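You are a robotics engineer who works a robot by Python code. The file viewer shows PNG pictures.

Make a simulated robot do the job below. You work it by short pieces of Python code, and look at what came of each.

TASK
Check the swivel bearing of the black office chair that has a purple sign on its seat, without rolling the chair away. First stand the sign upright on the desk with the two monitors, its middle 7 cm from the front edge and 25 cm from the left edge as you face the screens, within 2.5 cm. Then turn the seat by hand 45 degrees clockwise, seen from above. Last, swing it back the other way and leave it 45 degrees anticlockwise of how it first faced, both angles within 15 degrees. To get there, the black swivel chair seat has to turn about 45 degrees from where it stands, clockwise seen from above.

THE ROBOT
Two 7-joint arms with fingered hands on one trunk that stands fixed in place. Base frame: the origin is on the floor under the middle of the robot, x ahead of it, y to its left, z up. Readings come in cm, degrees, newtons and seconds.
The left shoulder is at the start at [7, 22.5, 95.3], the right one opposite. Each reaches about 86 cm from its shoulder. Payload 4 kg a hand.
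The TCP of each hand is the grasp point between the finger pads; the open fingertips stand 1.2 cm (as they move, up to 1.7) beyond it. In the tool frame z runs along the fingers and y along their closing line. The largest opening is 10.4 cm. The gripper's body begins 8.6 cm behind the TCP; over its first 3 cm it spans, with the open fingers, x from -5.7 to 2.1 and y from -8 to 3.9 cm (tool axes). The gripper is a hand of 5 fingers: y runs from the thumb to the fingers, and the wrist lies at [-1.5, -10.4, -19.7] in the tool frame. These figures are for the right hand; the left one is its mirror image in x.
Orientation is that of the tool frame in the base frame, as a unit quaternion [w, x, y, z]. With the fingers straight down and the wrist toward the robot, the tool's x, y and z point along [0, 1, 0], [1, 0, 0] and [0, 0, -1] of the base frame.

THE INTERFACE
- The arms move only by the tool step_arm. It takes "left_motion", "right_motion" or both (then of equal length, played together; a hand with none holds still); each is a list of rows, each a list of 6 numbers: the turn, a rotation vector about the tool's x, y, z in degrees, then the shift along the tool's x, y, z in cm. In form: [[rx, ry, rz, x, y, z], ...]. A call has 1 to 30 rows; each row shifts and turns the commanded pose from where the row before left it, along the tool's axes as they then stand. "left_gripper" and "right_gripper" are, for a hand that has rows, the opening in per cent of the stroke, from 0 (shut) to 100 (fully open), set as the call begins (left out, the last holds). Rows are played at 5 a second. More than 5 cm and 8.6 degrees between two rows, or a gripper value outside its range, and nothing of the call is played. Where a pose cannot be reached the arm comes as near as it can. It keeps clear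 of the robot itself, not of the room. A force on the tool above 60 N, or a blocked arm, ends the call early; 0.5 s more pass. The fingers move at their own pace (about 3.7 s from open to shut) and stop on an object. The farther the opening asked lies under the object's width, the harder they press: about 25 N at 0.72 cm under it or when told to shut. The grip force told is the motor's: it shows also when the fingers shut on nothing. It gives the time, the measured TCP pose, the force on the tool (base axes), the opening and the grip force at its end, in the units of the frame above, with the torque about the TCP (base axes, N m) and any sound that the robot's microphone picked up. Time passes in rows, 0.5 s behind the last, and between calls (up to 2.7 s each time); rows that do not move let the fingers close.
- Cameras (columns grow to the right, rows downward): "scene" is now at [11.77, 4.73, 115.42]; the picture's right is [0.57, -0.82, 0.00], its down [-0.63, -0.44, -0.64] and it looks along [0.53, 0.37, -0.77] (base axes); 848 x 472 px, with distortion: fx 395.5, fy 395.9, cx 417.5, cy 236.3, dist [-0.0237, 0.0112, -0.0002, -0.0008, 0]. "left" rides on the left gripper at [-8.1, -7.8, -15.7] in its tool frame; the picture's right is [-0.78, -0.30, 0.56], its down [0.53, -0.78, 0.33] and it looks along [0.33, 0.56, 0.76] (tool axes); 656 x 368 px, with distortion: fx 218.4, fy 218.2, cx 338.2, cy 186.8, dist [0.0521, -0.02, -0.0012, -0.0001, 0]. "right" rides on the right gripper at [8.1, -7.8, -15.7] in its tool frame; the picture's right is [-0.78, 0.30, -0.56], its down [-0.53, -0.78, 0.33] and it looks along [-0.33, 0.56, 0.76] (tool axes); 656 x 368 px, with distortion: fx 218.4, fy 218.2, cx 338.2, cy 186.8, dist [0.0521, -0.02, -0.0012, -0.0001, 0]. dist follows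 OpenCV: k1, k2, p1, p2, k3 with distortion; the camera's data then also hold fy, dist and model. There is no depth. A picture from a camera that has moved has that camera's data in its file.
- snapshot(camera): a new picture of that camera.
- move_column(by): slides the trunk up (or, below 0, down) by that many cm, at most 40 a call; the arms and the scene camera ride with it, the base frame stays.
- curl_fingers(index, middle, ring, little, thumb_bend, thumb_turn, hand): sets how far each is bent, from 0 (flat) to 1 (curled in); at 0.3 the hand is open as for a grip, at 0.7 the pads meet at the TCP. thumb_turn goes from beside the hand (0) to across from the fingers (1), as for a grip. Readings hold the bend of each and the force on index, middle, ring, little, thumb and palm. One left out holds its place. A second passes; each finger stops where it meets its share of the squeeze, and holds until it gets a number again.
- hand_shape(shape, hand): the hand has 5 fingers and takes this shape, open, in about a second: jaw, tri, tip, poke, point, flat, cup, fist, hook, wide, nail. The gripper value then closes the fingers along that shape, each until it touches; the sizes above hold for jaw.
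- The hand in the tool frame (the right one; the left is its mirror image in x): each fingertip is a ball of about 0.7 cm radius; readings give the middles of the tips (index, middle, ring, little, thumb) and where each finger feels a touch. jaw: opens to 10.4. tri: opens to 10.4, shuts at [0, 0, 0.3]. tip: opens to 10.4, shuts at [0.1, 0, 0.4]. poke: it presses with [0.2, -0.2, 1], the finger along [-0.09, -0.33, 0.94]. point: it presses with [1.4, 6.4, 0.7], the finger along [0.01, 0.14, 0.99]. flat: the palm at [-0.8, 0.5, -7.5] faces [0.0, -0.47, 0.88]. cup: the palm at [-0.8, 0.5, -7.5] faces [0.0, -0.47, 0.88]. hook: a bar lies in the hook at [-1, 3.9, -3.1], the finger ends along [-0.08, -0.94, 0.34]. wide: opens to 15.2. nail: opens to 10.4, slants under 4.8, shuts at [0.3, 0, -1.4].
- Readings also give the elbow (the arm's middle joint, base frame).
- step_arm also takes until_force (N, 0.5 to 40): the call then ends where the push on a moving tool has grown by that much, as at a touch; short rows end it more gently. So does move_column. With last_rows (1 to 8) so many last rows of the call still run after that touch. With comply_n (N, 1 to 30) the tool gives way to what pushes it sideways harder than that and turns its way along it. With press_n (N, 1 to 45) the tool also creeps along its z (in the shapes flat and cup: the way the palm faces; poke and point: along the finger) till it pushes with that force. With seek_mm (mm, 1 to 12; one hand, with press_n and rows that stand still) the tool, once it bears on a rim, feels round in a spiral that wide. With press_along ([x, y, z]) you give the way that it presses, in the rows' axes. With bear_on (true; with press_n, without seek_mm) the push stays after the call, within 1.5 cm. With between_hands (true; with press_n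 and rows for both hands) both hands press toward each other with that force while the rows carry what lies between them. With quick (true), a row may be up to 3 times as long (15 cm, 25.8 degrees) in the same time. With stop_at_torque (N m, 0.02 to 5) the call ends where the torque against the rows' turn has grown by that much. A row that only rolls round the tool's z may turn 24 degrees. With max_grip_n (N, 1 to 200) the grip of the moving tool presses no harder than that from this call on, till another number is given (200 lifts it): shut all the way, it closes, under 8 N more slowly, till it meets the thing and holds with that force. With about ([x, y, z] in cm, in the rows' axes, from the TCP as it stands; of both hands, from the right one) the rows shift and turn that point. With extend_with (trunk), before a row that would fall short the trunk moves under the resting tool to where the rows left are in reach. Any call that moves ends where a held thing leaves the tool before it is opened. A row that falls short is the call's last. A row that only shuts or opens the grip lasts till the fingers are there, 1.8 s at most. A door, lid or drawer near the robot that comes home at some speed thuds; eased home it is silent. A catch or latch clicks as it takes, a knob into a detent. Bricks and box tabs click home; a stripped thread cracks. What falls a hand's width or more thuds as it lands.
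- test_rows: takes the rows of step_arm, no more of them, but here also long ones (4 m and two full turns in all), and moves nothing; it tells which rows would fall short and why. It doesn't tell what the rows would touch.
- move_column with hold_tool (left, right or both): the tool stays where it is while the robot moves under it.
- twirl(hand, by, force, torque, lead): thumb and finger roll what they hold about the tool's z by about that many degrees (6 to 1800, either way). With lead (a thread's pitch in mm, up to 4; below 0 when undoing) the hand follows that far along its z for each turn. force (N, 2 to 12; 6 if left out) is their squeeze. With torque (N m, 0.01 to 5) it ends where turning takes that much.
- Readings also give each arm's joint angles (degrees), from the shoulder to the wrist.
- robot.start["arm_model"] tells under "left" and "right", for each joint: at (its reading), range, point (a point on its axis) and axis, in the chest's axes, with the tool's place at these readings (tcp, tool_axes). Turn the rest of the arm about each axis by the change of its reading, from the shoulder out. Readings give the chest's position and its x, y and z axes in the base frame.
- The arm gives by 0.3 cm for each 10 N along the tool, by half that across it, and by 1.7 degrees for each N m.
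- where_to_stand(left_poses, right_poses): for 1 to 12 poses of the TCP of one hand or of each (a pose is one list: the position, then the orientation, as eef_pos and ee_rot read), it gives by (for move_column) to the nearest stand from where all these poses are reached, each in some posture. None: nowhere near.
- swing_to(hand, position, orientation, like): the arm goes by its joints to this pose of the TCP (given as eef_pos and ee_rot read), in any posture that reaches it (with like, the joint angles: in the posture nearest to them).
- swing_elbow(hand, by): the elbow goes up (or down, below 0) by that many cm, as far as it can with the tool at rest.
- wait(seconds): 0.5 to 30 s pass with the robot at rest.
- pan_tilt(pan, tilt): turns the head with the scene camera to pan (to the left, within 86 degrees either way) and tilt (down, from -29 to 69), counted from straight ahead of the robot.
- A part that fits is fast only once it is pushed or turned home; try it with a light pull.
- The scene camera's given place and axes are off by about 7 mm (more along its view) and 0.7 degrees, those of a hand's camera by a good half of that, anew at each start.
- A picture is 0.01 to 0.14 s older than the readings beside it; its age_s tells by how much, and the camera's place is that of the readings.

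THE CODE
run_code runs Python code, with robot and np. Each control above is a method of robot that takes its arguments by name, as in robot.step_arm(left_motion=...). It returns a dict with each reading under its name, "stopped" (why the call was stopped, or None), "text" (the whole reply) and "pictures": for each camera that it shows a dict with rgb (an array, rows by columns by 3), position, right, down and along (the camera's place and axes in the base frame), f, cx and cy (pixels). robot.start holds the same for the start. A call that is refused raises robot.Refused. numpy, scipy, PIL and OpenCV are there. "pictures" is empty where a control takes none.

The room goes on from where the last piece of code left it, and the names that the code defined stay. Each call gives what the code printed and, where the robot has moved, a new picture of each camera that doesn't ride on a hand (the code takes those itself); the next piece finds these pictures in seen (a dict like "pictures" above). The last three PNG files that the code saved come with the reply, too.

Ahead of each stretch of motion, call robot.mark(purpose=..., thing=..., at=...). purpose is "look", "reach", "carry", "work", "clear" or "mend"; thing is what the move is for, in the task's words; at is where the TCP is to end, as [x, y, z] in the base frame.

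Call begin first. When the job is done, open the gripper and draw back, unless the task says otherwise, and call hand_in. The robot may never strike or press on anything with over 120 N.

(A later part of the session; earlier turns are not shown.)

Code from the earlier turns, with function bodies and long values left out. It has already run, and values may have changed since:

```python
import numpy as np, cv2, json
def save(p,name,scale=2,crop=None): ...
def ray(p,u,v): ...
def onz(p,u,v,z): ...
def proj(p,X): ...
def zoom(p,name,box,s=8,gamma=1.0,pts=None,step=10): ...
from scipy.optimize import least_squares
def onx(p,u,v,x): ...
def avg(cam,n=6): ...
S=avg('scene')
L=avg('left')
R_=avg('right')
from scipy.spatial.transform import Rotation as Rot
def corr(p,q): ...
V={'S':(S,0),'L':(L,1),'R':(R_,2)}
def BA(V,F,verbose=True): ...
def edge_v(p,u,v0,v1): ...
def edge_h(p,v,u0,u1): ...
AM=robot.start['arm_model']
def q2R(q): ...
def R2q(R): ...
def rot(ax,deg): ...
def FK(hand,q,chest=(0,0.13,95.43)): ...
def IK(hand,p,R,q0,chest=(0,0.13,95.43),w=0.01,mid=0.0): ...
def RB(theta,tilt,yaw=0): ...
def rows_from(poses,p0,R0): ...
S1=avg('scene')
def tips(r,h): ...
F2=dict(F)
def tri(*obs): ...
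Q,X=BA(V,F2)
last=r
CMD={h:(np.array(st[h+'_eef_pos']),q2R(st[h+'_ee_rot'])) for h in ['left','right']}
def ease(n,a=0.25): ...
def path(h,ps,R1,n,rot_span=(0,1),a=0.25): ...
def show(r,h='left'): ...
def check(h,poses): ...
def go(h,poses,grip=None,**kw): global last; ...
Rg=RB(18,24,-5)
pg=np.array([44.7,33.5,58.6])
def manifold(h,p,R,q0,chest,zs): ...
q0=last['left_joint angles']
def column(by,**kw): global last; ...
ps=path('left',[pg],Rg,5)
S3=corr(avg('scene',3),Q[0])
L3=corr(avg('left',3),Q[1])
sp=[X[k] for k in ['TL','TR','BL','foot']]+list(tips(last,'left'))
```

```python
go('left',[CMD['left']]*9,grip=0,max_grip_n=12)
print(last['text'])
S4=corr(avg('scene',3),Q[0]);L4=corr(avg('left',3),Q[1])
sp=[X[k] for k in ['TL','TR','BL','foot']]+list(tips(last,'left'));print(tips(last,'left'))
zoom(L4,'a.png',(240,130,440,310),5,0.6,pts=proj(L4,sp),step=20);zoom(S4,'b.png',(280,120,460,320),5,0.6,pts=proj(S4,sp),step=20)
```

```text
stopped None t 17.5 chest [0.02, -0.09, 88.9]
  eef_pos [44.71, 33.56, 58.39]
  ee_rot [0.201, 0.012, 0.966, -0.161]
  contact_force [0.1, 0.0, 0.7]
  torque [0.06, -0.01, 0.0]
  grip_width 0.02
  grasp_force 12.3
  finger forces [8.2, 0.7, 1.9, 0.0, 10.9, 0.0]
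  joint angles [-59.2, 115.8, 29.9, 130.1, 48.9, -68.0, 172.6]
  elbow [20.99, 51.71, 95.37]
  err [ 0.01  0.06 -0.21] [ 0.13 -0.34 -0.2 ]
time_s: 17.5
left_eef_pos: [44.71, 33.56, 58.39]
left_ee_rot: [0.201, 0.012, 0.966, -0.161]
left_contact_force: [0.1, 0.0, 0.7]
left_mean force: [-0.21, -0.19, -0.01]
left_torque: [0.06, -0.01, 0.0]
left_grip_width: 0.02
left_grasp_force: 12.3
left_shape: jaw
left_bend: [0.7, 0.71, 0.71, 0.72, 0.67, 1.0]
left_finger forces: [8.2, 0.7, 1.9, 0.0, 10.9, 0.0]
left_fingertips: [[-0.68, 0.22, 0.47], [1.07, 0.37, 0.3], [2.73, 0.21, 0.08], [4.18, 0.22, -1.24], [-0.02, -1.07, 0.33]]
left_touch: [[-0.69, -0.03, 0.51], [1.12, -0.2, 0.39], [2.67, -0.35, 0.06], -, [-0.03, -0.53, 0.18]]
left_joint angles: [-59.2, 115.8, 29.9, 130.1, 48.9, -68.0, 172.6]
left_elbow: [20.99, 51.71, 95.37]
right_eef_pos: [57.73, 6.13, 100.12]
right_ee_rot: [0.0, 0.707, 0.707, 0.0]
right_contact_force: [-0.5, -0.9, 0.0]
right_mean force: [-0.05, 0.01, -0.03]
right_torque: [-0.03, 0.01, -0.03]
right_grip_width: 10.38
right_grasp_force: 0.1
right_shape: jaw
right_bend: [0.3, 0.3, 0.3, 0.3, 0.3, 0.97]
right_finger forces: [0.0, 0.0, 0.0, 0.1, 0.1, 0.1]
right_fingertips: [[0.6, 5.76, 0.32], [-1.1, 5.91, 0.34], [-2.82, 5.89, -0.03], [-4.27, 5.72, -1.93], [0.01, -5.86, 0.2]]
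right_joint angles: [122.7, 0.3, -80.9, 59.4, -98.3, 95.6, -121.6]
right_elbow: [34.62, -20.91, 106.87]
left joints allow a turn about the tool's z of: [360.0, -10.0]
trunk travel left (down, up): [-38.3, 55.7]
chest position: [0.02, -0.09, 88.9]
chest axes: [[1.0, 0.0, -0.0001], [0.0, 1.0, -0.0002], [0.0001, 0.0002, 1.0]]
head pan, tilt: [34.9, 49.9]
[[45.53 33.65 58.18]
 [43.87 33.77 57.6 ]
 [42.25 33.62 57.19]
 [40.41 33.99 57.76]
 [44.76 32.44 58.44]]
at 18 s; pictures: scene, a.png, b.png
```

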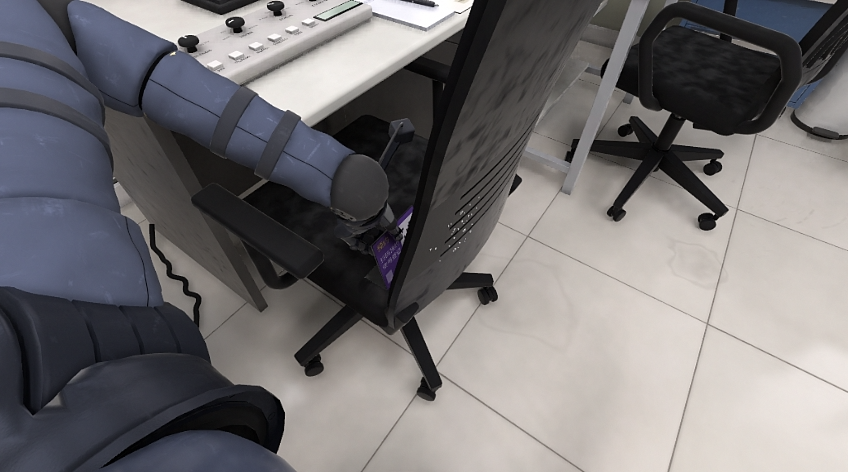

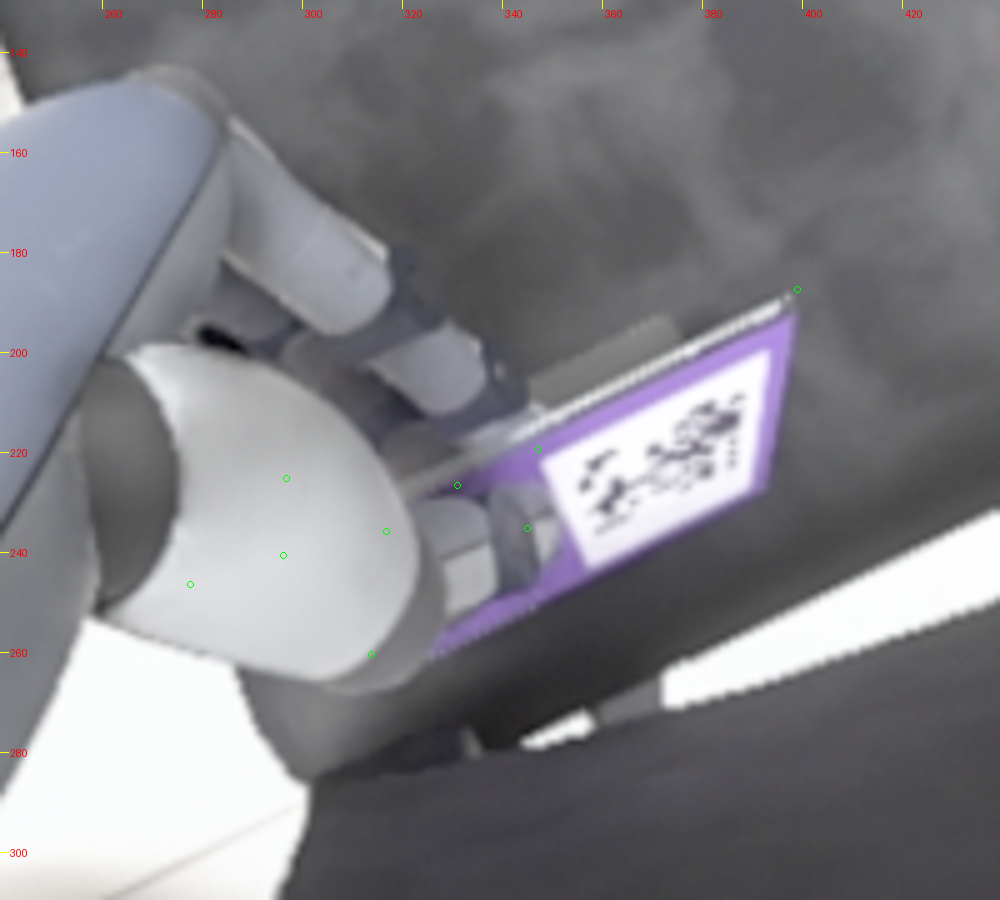

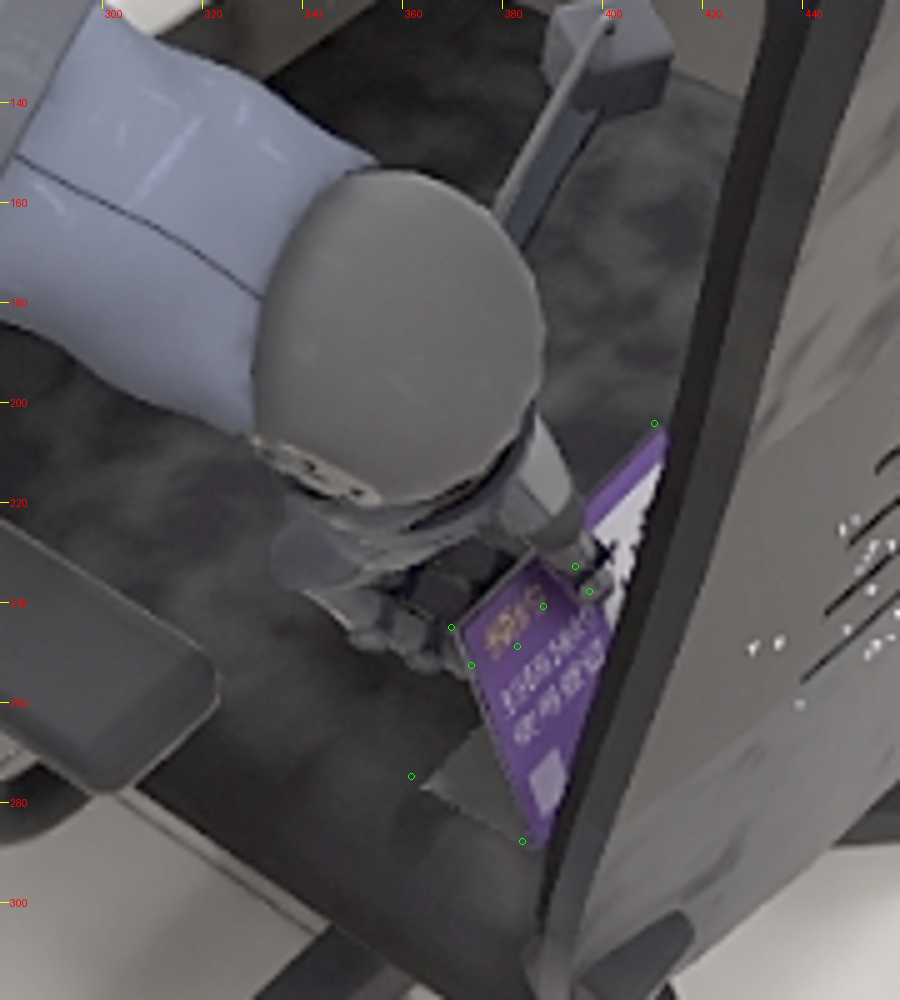

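```python
C=np.array([58.8,49.2,0])
def RA(lean,tilt): return rot('x',lean)@rot('y',-tilt)@np.diag([1.,-1,-1])
def turn(p,R,a): return C+rot('z',a)@(p-C),rot('z',a)@R
rg=np.array(AM['left']['range'])
rng=np.random.default_rng(0)
for lean,tilt in [(10,0),(10,20),(10,-20)]:
  for cz in [105,118,130]:
    ch=(0,0,cz);pc=np.array([42.,16.9,102.]);Rc_=RA(lean,tilt)
    sols=[]
    for k in range(8):
        q0=rng.uniform(rg[:,0],rg[:,1]);q0[:4]=[60,40,-30,100]
        q,e=IK('left',pc,Rc_,q0,ch,w=0,mid=0.3)
        if e<0.1 and not any(np.abs(q-s).max()<8 for s in sols): sols.append(q)
    for s in sols:
        out=[]
        for seq in ([-15,-30,-46],[15,30,43]):
            q=s;em=0
            for a in seq:
                q,e=IK('left',*turn(pc,Rc_,a),q,ch,w=0.003,mid=0.3);em=max(em,e)
            out.append((q,em))
        if max(o[1] for o in out)<0.3:
            print(lean,tilt,cz)
            for q in [out[0][0],s,out[1][0]]: print('    ',q.round(0),FK('left',q,ch)[2][3].round(0),FK('left',q,ch)[2][5].round(0))
```

```text
10 0 105
     [ 35. 112. -12. 120. -34. 110.  75.] [  2.  53. 116.] [ 30.  43. 123.]
     [122.  53. -97. 108. -51.  79. 146.] [ 25.  48. 116.] [ 43.  24. 123.]
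     [ 112.   19. -103.   44.  -61.   76.  158.] [ 37.  31. 117.] [ 65.  20. 123.]
10 0 105
     [  38.  107.  -11.  120.  145. -113. -100.] [  3.  54. 114.] [ 30.  43. 123.]
     [107.  53. -78. 108. 122. -87. -28.] [ 27.  48. 112.] [ 43.  24. 123.]
     [105.  19. -82.  44. 100. -83. -20.] [ 38.  31. 113.] [ 65.  20. 123.]
10 0 118
     [  70.  104.  -62.  130.  125. -102. -105.] [  1.  55. 121.] [ 30.  43. 123.]
     [ 88.  57. -78. 117. 107. -76. -30.] [ 26.  49. 118.] [ 43.  24. 123.]
     [ 90.  25. -79.  57.  91. -73. -16.] [ 38.  34. 118.] [ 65.  20. 123.]
10 0 118
     [ 77. 103. -67. 130. -55. 103.  76.] [  2.  55. 120.] [ 30.  43. 123.]
     [102.  58. -94. 117. -67.  69. 147.] [ 26.  49. 122.] [ 43.  24. 123.]
     [ 99.  25. -99.  57. -72.  64. 162.] [ 37.  35. 123.] [ 65.  20. 123.]
10 0 130
     [  53.  102.  -72.  129.  110.  -80. -113.] [  3.  55. 134.] [ 30.  43. 123.]
     [ 67.  57. -75. 116.  92. -69. -35.] [ 25.  49. 123.] [ 43.  24. 123.]
     [ 76.  24. -73.  56.  82. -66. -19.] [ 37.  34. 123.] [ 65.  20. 123.]
10 0 130
     [ 56. 102. -75. 129. -70.  81.  67.] [  3.  55. 133.] [ 30.  43. 123.]
     [ 74.  57. -83. 116. -86.  65. 145.] [ 26.  49. 125.] [ 43.  24. 123.]
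     [ 80.  25. -82.  56. -91.  62. 162.] [ 37.  34. 125.] [ 65.  20. 123.]
10 20 105
     [ 86. 106. -51. 120. -34. 112.  71.] [ -1.  55. 107.] [ 25.  48. 123.]
     [118.  60. -87. 122. -67.  73. 148.] [ 23.  50. 114.] [ 37.  24. 123.]
     [111.  24. -95.  65. -88.  72. 167.] [ 36.  34. 116.] [ 60.  16. 123.]
10 20 105
     [  86.  106.  -51.  120.  146. -112. -109.] [ -1.  55. 107.] [ 25.  48. 123.]
     [106.  59. -73. 122. 110. -79. -30.] [ 24.  50. 111.] [ 37.  24. 123.]
     [106.  24. -85.  65.  85. -77. -13.] [ 37.  34. 114.] [ 60.  16. 123.]
10 20 118
     [  79.  116.  -73.  129.  131.  -93. -129.] [ -5.  53. 121.] [ 25.  48. 123.]
     [ 84.  64. -73. 131.  91. -68. -30.] [ 23.  51. 117.] [ 37.  24. 123.]
     [ 90.  28. -81.  74.  71. -70.  -8.] [ 37.  36. 118.] [ 60.  16. 123.]
10 20 118
     [ 71. 117. -68. 129. -48.  90.  48.] [ -5.  53. 123.] [ 25.  48. 123.]
     [ 88.  64. -78. 131. -88.  66. 150.] [ 23.  51. 118.] [ 37.  24. 123.]
     [  84.   27.  -71.   74. -115.   75.  170.] [ 37.  36. 115.] [ 60.  16. 123.]
10 20 130
     [  60.  113.  -84.  128.  120.  -69. -142.] [ -2.  54. 136.] [ 25.  48. 123.]
     [ 57.  63. -68. 130.  71. -61. -33.] [ 21.  51. 121.] [ 37.  24. 123.]
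     [ 72.  26. -72.  73.  56. -65.  -9.] [ 36.  35. 121.] [ 60.  16. 123.]
10 20 130
     [ 40. 114. -71. 128. -54.  62.  33.] [ -0.  53. 140.] [ 25.  48. 123.]
     [  40.   57.  -48.  130. -112.   71.  143.] [ 20.  49. 116.] [ 37.  24. 123.]
     [  61.   21.  -51.   73. -137.   74.  163.] [ 35.  33. 116.] [ 60.  16. 123.]
10 -20 118
     [ 114.   89. -107.  128.  122. -114.  -82.] [  9.  55. 118.] [ 35.  38. 121.]
     [ 88.  51. -81. 102. 120. -86. -30.] [ 29.  47. 117.] [ 50.  24. 122.]
     [ 89.  17. -73.  31. 105. -83. -25.] [ 39.  30. 118.] [ 70.  25. 122.]
10 -20 118
     [ 119.   89. -112.  128.  -58.  114.   98.] [  9.  55. 118.] [ 35.  38. 121.]
     [ 105.   50. -103.  102.  -50.   76.  144.] [ 29.  47. 123.] [ 50.  24. 122.]
     [  96.   17. -100.   31.  -50.   77.  151.] [ 39.  30. 121.] [ 70.  25. 122.]
10 -20 130
     [ 65.  88. -81. 126. 105. -97. -90.] [ 10.  55. 129.] [ 35.  38. 122.]
     [ 71.  50. -79. 101. 108. -79. -36.] [ 29.  46. 123.] [ 50.  24. 122.]
     [ 78.  14. -68.  26.  99. -76. -33.] [ 39.  29. 124.] [ 70.  25. 122.]
10 -20 130
     [ 72.  88. -89. 126. -75.  97.  90.] [ 10.  55. 129.] [ 35.  38. 122.]
     [ 84.  50. -97. 101. -63.  70. 141.] [ 30.  47. 128.] [ 50.  24. 122.]
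     [ 83.  15. -93.  26. -58.  70. 145.] [ 39.  29. 126.] [ 70.  25. 122.]
at 18 s; pictures: none, as the robot has not moved
```

```python
ph=np.array([57.6,54.3,88.5])
ps=path('left',[[44.9,34.0,68],[45.6,35.3,79],[48.5,39.5,89.5],[53.8,48,93],ph],Rg,26,a=0.2)
print(np.array([p for p,_ in ps]))
if check('left',ps):
    robot.mark(purpose='carry',thing='purple sign',at=[57.6,54.3,85.2])
    go('left',ps)
    print(last['left_fingertips'],last['left_touch'])
    S5=corr(avg('scene',3),Q[0]);L5=corr(avg('left',3),Q[1]);R5=corr(avg('right',3),Q[2])
    d=np.array(last['left_eef_pos'])-[44.71,33.56,58.39]
    sp=[X[k]+d for k in ['TL','TR','BL','foot']]+[[57.8,54.6,76.6],[32.8,47.6,76.0],[57.8,47.6,76.0]]
    zoom(L5,'a.png',(0,0,656,368),2,1,pts=proj(L5,sp),step=40);zoom(S5,'b.png',(200,0,440,180),5,1,pts=proj(S5,sp),step=10)
```

```text
[[44.7  33.51 58.84]
 [44.72 33.54 59.55]
 [44.74 33.6  60.74]
 [44.77 33.67 62.4 ]
 [44.81 33.79 64.54]
 [44.87 33.93 67.  ]
 [44.94 34.11 69.46]
 [45.04 34.33 71.91]
 [45.17 34.6  74.36]
 [45.36 34.93 76.8 ]
 [45.63 35.35 79.25]
 [46.   35.86 81.69]
 [46.48 36.54 84.06]
 [47.11 37.43 86.3 ]
 [47.91 38.6  88.35]
 [48.9  40.12 90.15]
 [50.07 41.96 91.6 ]
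 [51.34 44.   92.62]
 [52.65 46.11 93.11]
 [53.9  48.17 92.96]
 [55.07 50.09 92.14]
 [56.01 51.65 91.01]
 [56.71 52.82 89.96]
 [57.21 53.64 89.16]
 [57.5  54.14 88.66]
 [57.6  54.3  88.5 ]]
max 0.0 2.6
every row is in reach
left fingertips at the last pose, as now bent (base frame): [[58.4, 54.4, 88.3], [56.7, 54.5, 87.6], [55.1, 54.3, 87.3], [53.3, 54.6, 87.8], [57.6, 53.2, 88.5]]
stopped None t 23.0 chest [0.03, -0.08, 88.91]
  eef_pos [57.6, 54.27, 88.49]
  ee_rot [0.201, 0.011, 0.966, -0.161]
  contact_force [-0.3, -0.8, -0.9]
  torque [-0.01, -0.01, -0.02]
  grip_width 0.02
  grasp_force 11.6
  finger forces [8.9, 0.9, 2.2, 0.2, 11.8, 0.0]
  joint angles [-33.1, 117.9, 41.5, 75.5, 90.9, -80.2, 100.7]
  elbow [17.3, 51.08, 102.05]
  err [ 0.   -0.03 -0.01] [ 0.11 -0.32 -0.08]
[[-0.86, 0.14, 0.36], [1.02, 0.32, 0.34], [2.73, 0.21, 0.08], [4.18, 0.22, -1.24], [-0.02, -1.1, 0.27]] [[-0.76, -0.31, 0.47], [1.09, -0.29, 0.28], [2.75, -0.34, 0.16], None, [0.02, -0.57, 0.34]]
at 23 s; pictures: scene, a.png, b.png
```

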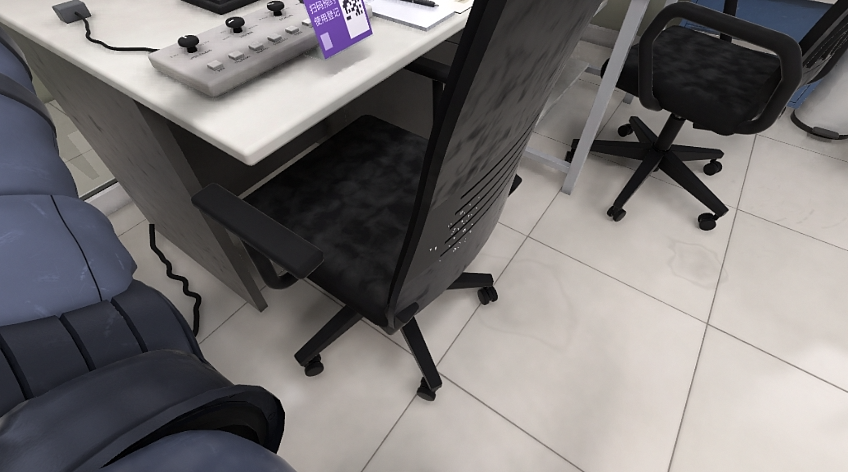

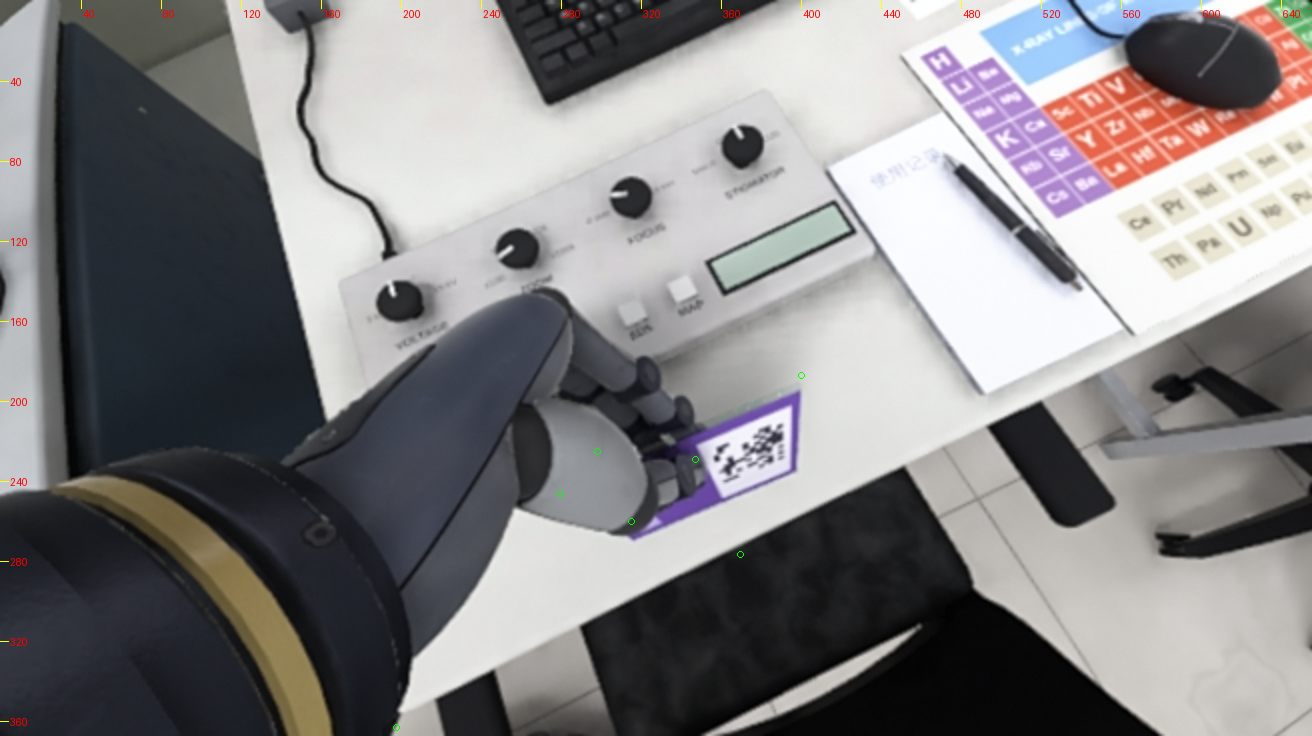

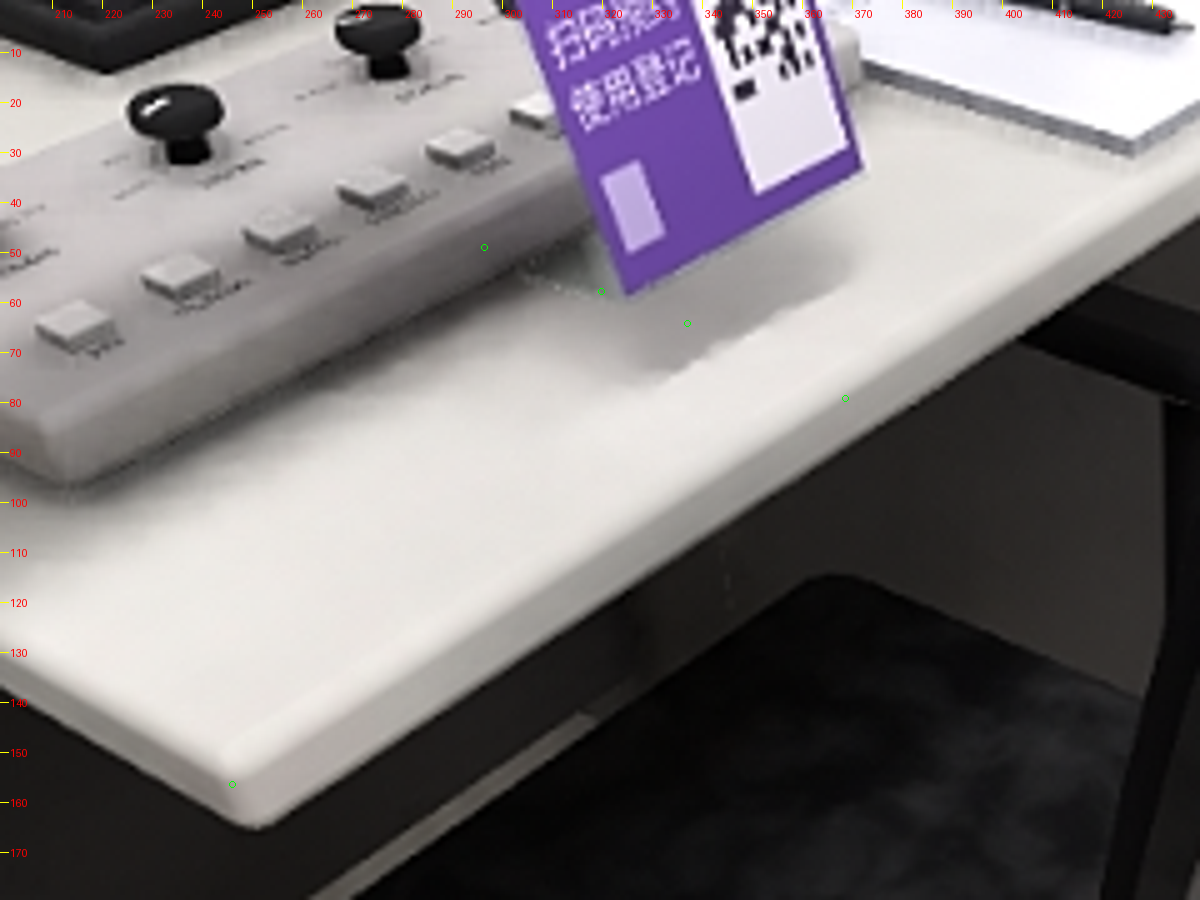

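```python
S5r=avg('scene',5);L5r=avg('left',5);R5r=avg('right',3)
zoom(L5r,'a.png',(290,170,420,290),8,1.2,step=10)
zoom(L5r,'b.png',(330,20,600,220),5,1.3,step=10)
zoom(L5r,'c.png',(100,0,300,368),3,1.2,step=10)
```

```text
at 23 s; pictures: a.png, b.png, c.png
```

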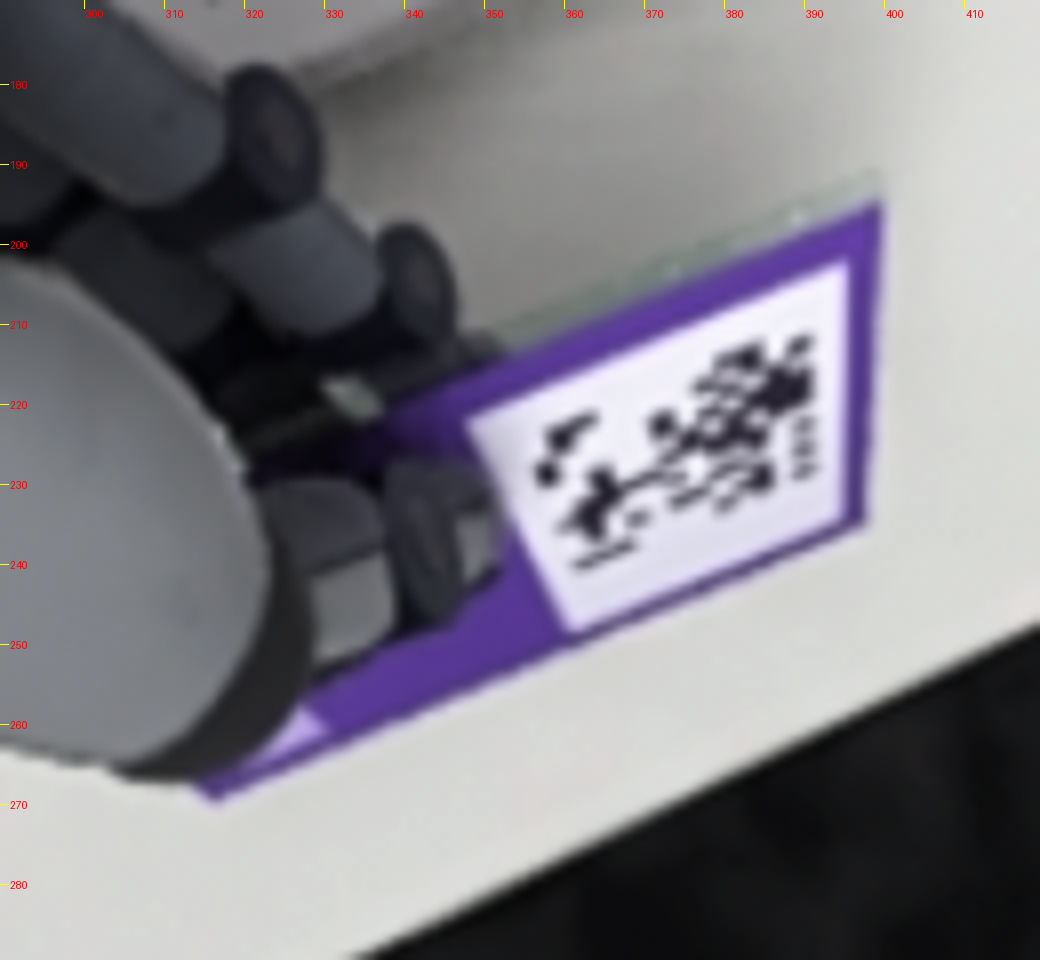

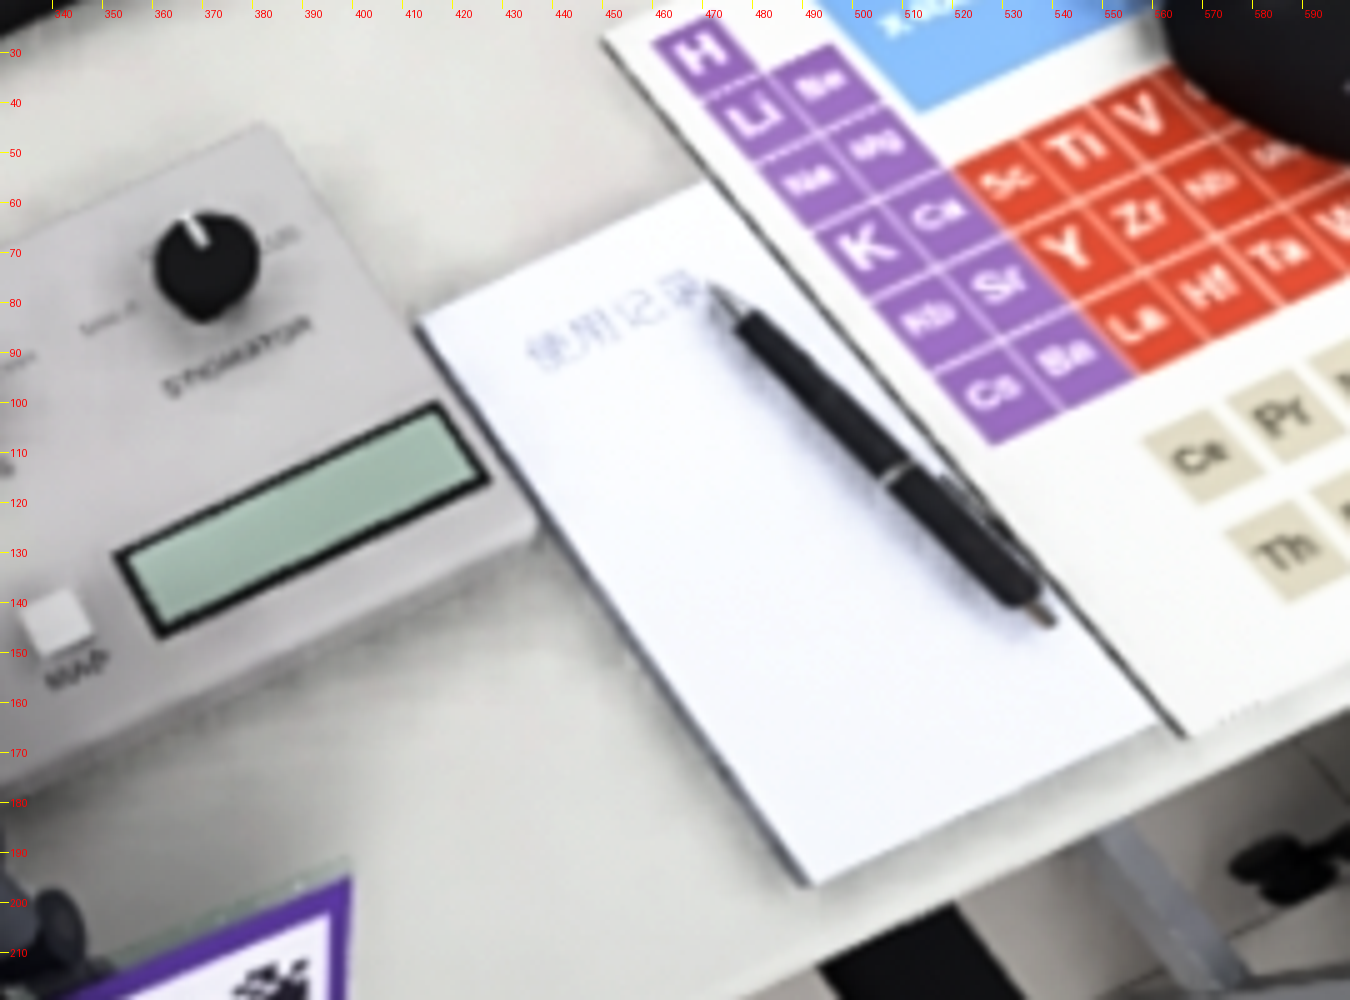

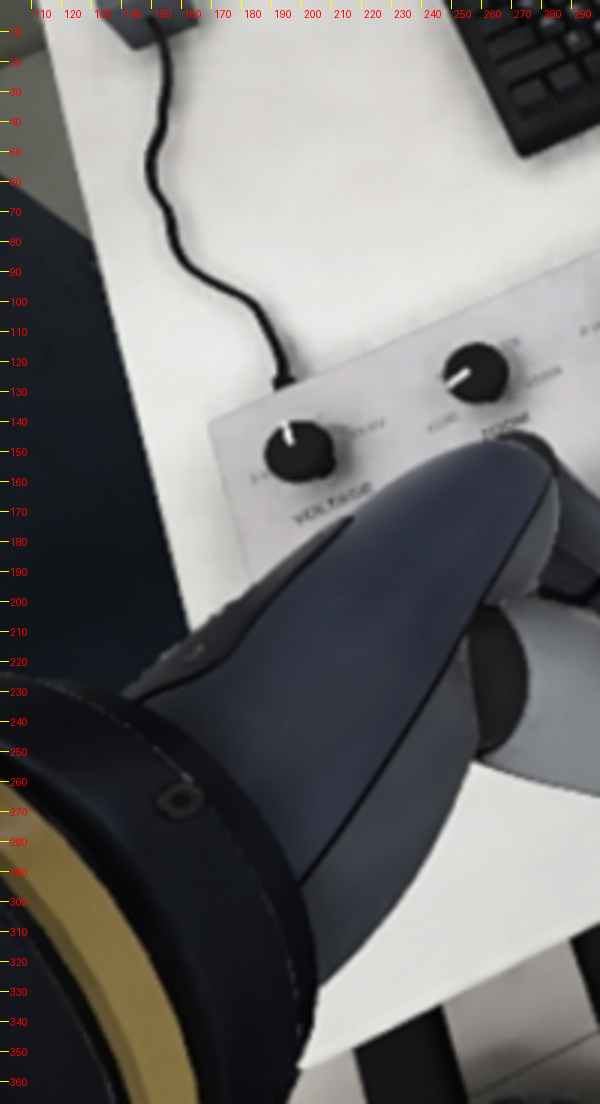

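```python
V['M']=(L5r,1);V['U']=(S5r,0)
for k,uv_ in {'pad':(490.5,197.3),'poster':(566.5,167.3),'pen':(471,76),'box1':(166,8.5),'box2':(144.7,16.3),'knob':(196.3,147.2)}.items(): F2[k][0]['M']=uv_
F2['lcd1']=({'S':(318.5,50.5),'M':(351.8,130.2)},None)
F2['lcd2']=({'S':(330,55.3),'M':(361.5,147.5)},None)
F2['lcd3']=({'S':(365.7,36),'M':(428,115.7)},None)
F2['H']=({'S':(364,13),'M':(459.7,28),'T':(353.3,335)},'desk')
F2['blue']=({'S':(400.5,12),'M':(513.3,42.7),'T':(387,333.5)},'desk')
F2['pad'][0]['U']=(426,30.7)
F2['hBL']=({'U':(324.7,58.8),'M':(316.3,269.8)},None)
F2['hBR']=({'U':(372.5,33.2),'M':(397.8,235)},None)
F2['hwBL']=({'U':(350.7,38.6),'M':(360.7,248.7)},None)
F2['hwBR']=({'U':(369.2,29),'M':(395,233.8)},None)
Q,X=BA(V,F2)
Sc,Lc,Rc,S1c,S5,L5=corr(S,Q[0]),corr(L,Q[1]),corr(R_,Q[2]),corr(S1,Q[0]),corr(S5r,Q[0]),corr(L5r,Q[1])
for u in [230,300,340,400,440]:
    v=int(289+(u-334)*(247.5-289)/(419-334)); v=edge_v(L5,u,v-7,v+7); print('front',onz(L5,u,v,75.5))
for v in [100,150,200]:
    u=int(130+(v-80)*(162-130)/(210-80)); u=edge_h(L5,v,u-6,u+6); print('left',onz(L5,u,v,76.4))
# sign pose from model
o=X['BL'];ux=(X['TR']-X['TL']);W=np.linalg.norm(ux);ux/=W;w=X['TL']-X['BL'];H=np.linalg.norm(w);print('W,H',W,H,'lean',np.degrees(np.arctan2(w[1],w[2])))
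print('W now',np.linalg.norm(X['hBR']-X['hBL']))
o_,d_=ray(L5,399.8,194.7)
for t in np.arange(15,20,0.25):
    p=o_+t*d_;v=p-X['hBR']
    if abs(np.linalg.norm(v)-H)<0.3: print('TR',p,np.degrees(np.arctan2(v[1],v[2])),v)
```

```text
[[-0.12 -0.02  0.4   0.31 -0.37 -0.56]
 [ 0.05  0.3  -0.8   0.07  0.23 -0.24]
 [-0.25  0.15  0.11 -0.08  0.39 -0.02]] desk z 76.48543987399508 0.238497081549993 cost 32.265048244023816
TL [39.39 33.72 60.64] [0.12 0.14 0.32]
TR [50.18 33.75 60.83] [0.14 0.13 0.3 ]
BL [39.45 31.79 50.08] [0.11 0.12 0.34]
wTL [45.36 33.42 59.94] [0.13 0.14 0.31]
wTR [49.82 33.57 59.63] [0.14 0.14 0.32]
foot [39.17 36.66 50.29] [0.12 0.12 0.37]
deskc [33.11 47.63 76.17] [0.08 0.13 0.23]
deskb [32.59 47.54 74.68] [0.13 0.14 0.24]
pad [77.67 49.95 76.54] [0.16 0.08 0.22]
poster [88.92 49.16 76.48] [0.21 0.09 0.23]
pen [85.64 67.31 77.54] [0.27 0.19 0.29]
pen2 [85.2 53.3 78.7] [0.44 0.26 0.34]
box1 [ 43.66 110.7   76.48] [0.13 0.31 0.25]
box2 [ 39.03 111.03  76.4 ] [0.12 0.29 0.24]
knob [43.5  73.55 81.14] [0.11 0.17 0.2 ]
cable [ 32.22 129.39  10.89] [0.24 1.24 1.22]
leg1 [140.04  22.29   0.01] [0.42 0.28 0.2 ]
leg2 [140.37  25.83  -0.03] [0.47 0.3  0.2 ]
t1 [110.67 -34.21  -0.03] [0.32 0.27 0.2 ]
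t2 [170.77 -34.15   0.02] [0.55 0.34 0.2 ]
c2 [155.91 -28.38   8.82] [1.94 0.59 1.55]
arm1 [84.86 36.37 63.28] [0.33 0.15 0.47]
arm2 [89.   36.13 64.18] [0.4  0.17 0.5 ]
bar [ 36.67  15.13 105.4 ] [0.33 0.14 0.2 ]
cush [ 38.01  17.33 104.41] [0.35 0.16 0.21]
cushR [ 78.91  17.66 103.9 ] [0.57 0.14 0.25]
rt [ 51.78   5.97 106.35] [0.24 0.09 0.14]
rr [ 63.55   3.23 106.64] [0.24 0.09 0.13]
lt [ 33.04  48.31 103.64] [0.15 0.24 0.16]
lcd1 [64.75 66.86 79.29] [0.14 0.14 0.24]
lcd2 [64.81 63.8  79.12] [0.14 0.13 0.24]
lcd3 [75.53 63.81 79.15] [0.19 0.14 0.26]
H [90.17 77.07 76.49] [0.26 0.2  0.28]
blue [95.69 69.99 76.52] [0.3  0.18 0.28]
hBL [52.37 51.33 80.28] [0.11 0.08 0.18]
hBR [63.16 50.8  80.6 ] [0.13 0.08 0.19]
hwBL [58.37 51.25 81.26] [0.12 0.08 0.18]
hwBR [62.8  51.09 81.33] [0.13 0.08 0.19]
front [37.28 47.86 75.5 ]
front [47.49 47.85 75.5 ]
front [53.57 47.88 75.5 ]
front [62.87 47.87 75.5 ]
front [69.14 47.88 75.5 ]
left [33.25 91.79 76.4 ]
left [33.29 80.78 76.4 ]
left [33.26 71.22 76.4 ]
W,H 10.79616517525106 10.736565002323358 lean 10.338845454349102
W now 10.807132576237917
TR [62.92 53.78 91.22] 15.705040902388061 [-0.24  2.99 10.62]
TR [62.99 53.81 90.98] 16.198149791255492 [-0.17  3.01 10.38]
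TR [63.05 53.84 90.74] 16.7119109778909 [-0.11  3.04 10.14]
at 23 s; pictures: none, as the robot has not moved
```

```python
dR=rot('y',1.0)@rot('x',5.7)@rot('z',2.8)
rel=dR@((X['hBL']+X['hBR'])/2-np.array(last['left_eef_pos']))
pp_=np.array([57.8,52.65,76.55])-rel;print(pp_)
Rp=dR@Rg
ps=path('left',[pp_+[0,0,0.9]],Rp,6,a=0.1)+[(pp_+[0,0,0.9-0.2*i],Rp) for i in range(1,10)]
if check('left',ps):
    robot.mark(purpose='carry',thing='purple sign',at=list(pp_))
    go('left',ps,until_force=2.5)
    S6=corr(avg('scene',3),Q[0]);L6=corr(avg('left',3),Q[1])
    sp=[[52.4,52.65,76.55],[63.2,52.65,76.55],[63.2,54.6,87.1],[52.4,57.5,76.6]]
    zoom(L6,'a.png',(290,170,420,290),8,1.2,pts=proj(L6,sp));zoom(S6,'b.png',(260,0,420,120),7,1,pts=proj(S6,sp),step=10)
```

```text
[57.62 55.03 84.88]
max 1.1 0.5
every row is in reach
left fingertips at the last pose, as now bent (base frame): [[58.5, 55.1, 83.8], [56.7, 55.1, 83.2], [55.1, 55.0, 82.8], [53.2, 55.2, 83.4], [57.6, 53.8, 83.9]]
stopped stopped in row 12 (left hand): the force on the tool changed by as much as was asked; the commanded pose now lies on the row's line, as far along as the tool got t 25.9 chest [0.01, -0.1, 88.91]
  eef_pos [57.73, 55.0, 84.99]
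  ee_rot [0.196, -0.004, 0.975, -0.107]
  contact_force [-1.0, -0.2, 0.7]
  torque [0.03, 0.0, 0.04]
  grip_width 0.02
  grasp_force 13.0
  finger forces [8.0, 0.9, 2.1, 0.1, 11.2, 0.0]
  joint angles [-34.2, 117.5, 37.8, 80.8, 83.8, -77.9, 107.7]
  elbow [17.6, 51.09, 101.45]
  err [0. 0. 0.] [0. 0. 0.]
at 26 s; pictures: scene, a.png, b.png
```

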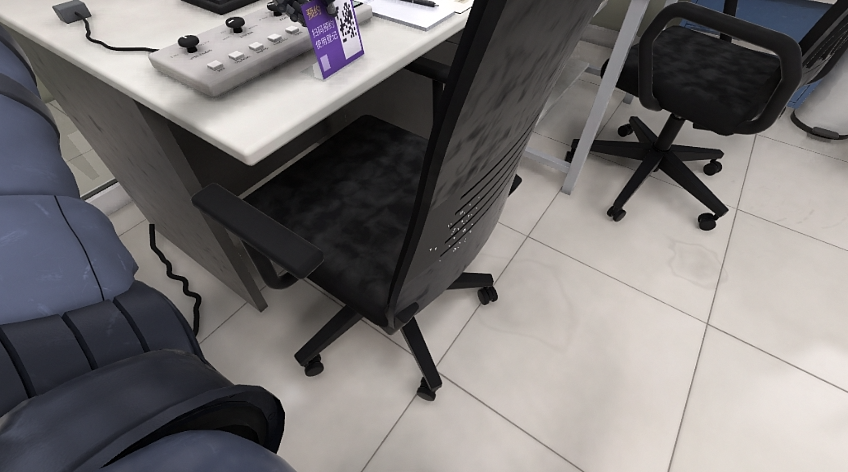

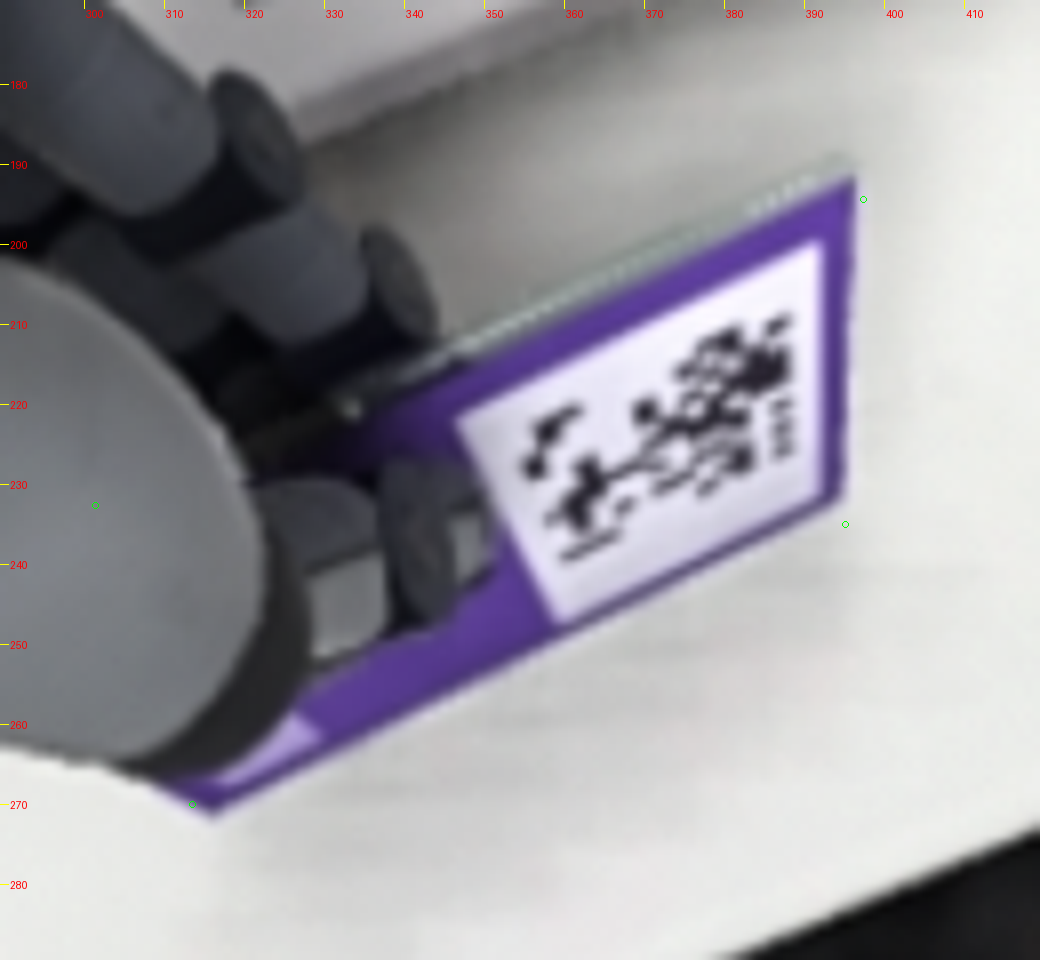

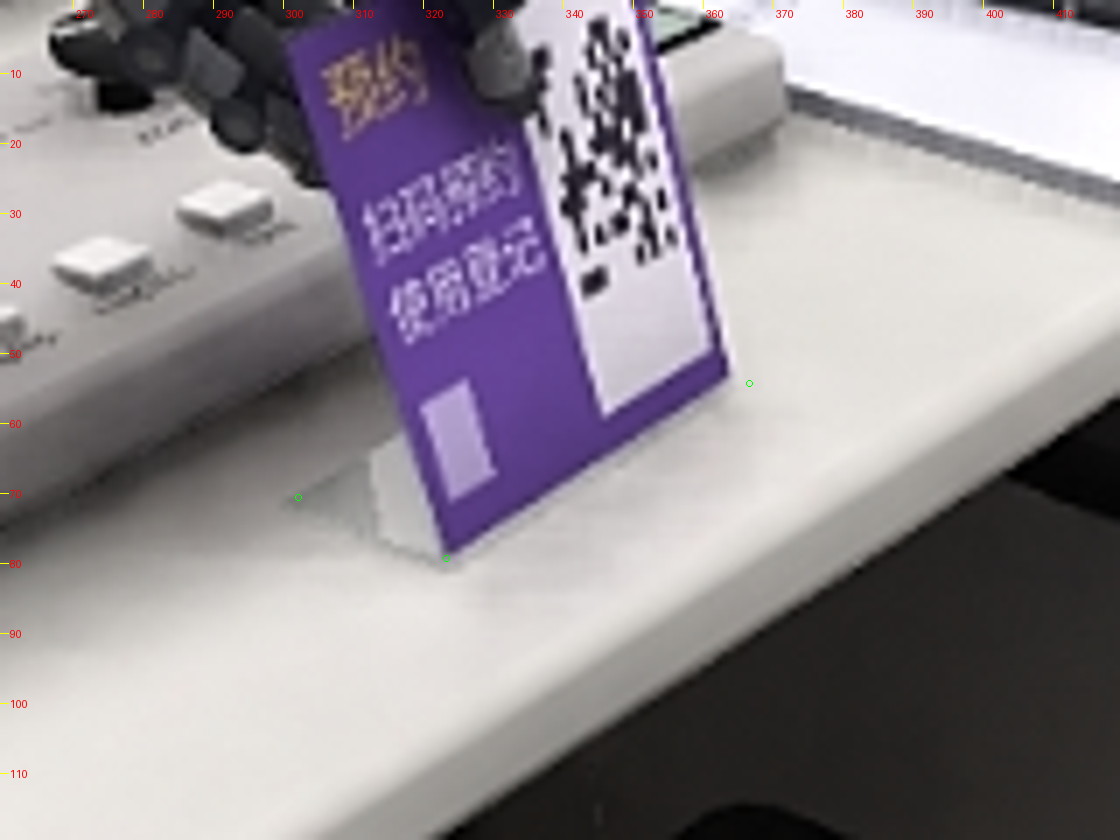

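```python
robot.mark(purpose='clear',thing='purple sign',at=list(CMD['left'][0]+[0,0,40]))
go('left',[CMD['left']]*8,grip=62)
print(last['left_finger forces'])
if last['left_grip_width']>4:
    column(40)
S7r=avg('scene',5);L7r=avg('left',5);S7=corr(S7r,Q[0]);L7=corr(L7r,Q[1]);R7r=avg('right',3)
sp=[[52.4,52.65,76.55],[63.2,52.65,76.55],[63.2,54.6,87.1],[52.4,54.6,87.1],[52.4,57.5,76.6],X['deskc'],X['bar'],X['cush'],X['cushR']]
zoom(L7,'a.png',(0,0,656,368),2,0.8,pts=proj(L7,sp),step=40);zoom(S7,'b.png',(200,60,640,472),3,0.7,pts=proj(S7,sp),step=20)
print(last['right_eef_pos'],last['right_elbow'],last['trunk travel left (down, up)'])
```

```text
stopped None t 28.9 chest [0.02, -0.09, 88.91]
  eef_pos [57.75, 55.01, 84.96]
  ee_rot [0.196, -0.003, 0.975, -0.107]
  contact_force [0.1, -0.6, 0.1]
  torque [0.05, -0.01, 0.0]
  grip_width 6.29
  grasp_force 0.1
  finger forces [0.0, 0.0, 0.0, 0.0, 0.1, 0.0]
  joint angles [-34.2, 117.5, 37.8, 80.7, 83.9, -77.9, 107.7]
  elbow [17.6, 51.09, 101.45]
  err [ 0.02  0.01 -0.03] [ 0.02 -0.01 -0.11]
[0.0, 0.0, 0.0, 0.0, 0.1, 0.0]
stopped None t 34.2 chest [-0.02, -0.06, 128.78]
  eef_pos [57.58, 55.07, 124.78]
  ee_rot [0.196, -0.003, 0.975, -0.107]
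  contact_force [0.2, -0.5, 0.7]
  torque [-0.02, 0.02, 0.0]
  grip_width 6.29
  grasp_force 0.1
  finger forces [0.1, 0.0, 0.0, 0.0, 0.1, 0.0]
  joint angles [-34.0, 117.5, 37.7, 80.8, 83.9, -78.0, 107.7]
  elbow [17.7, 51.29, 141.16]
  err [-0.15  0.07 -0.21] [ 0.02 -0.01 -0.11]
[57.66, 6.18, 140.21] [34.72, -20.7, 146.88] [-78.4, 15.6]
at 34 s; pictures: scene, a.png, b.png
```

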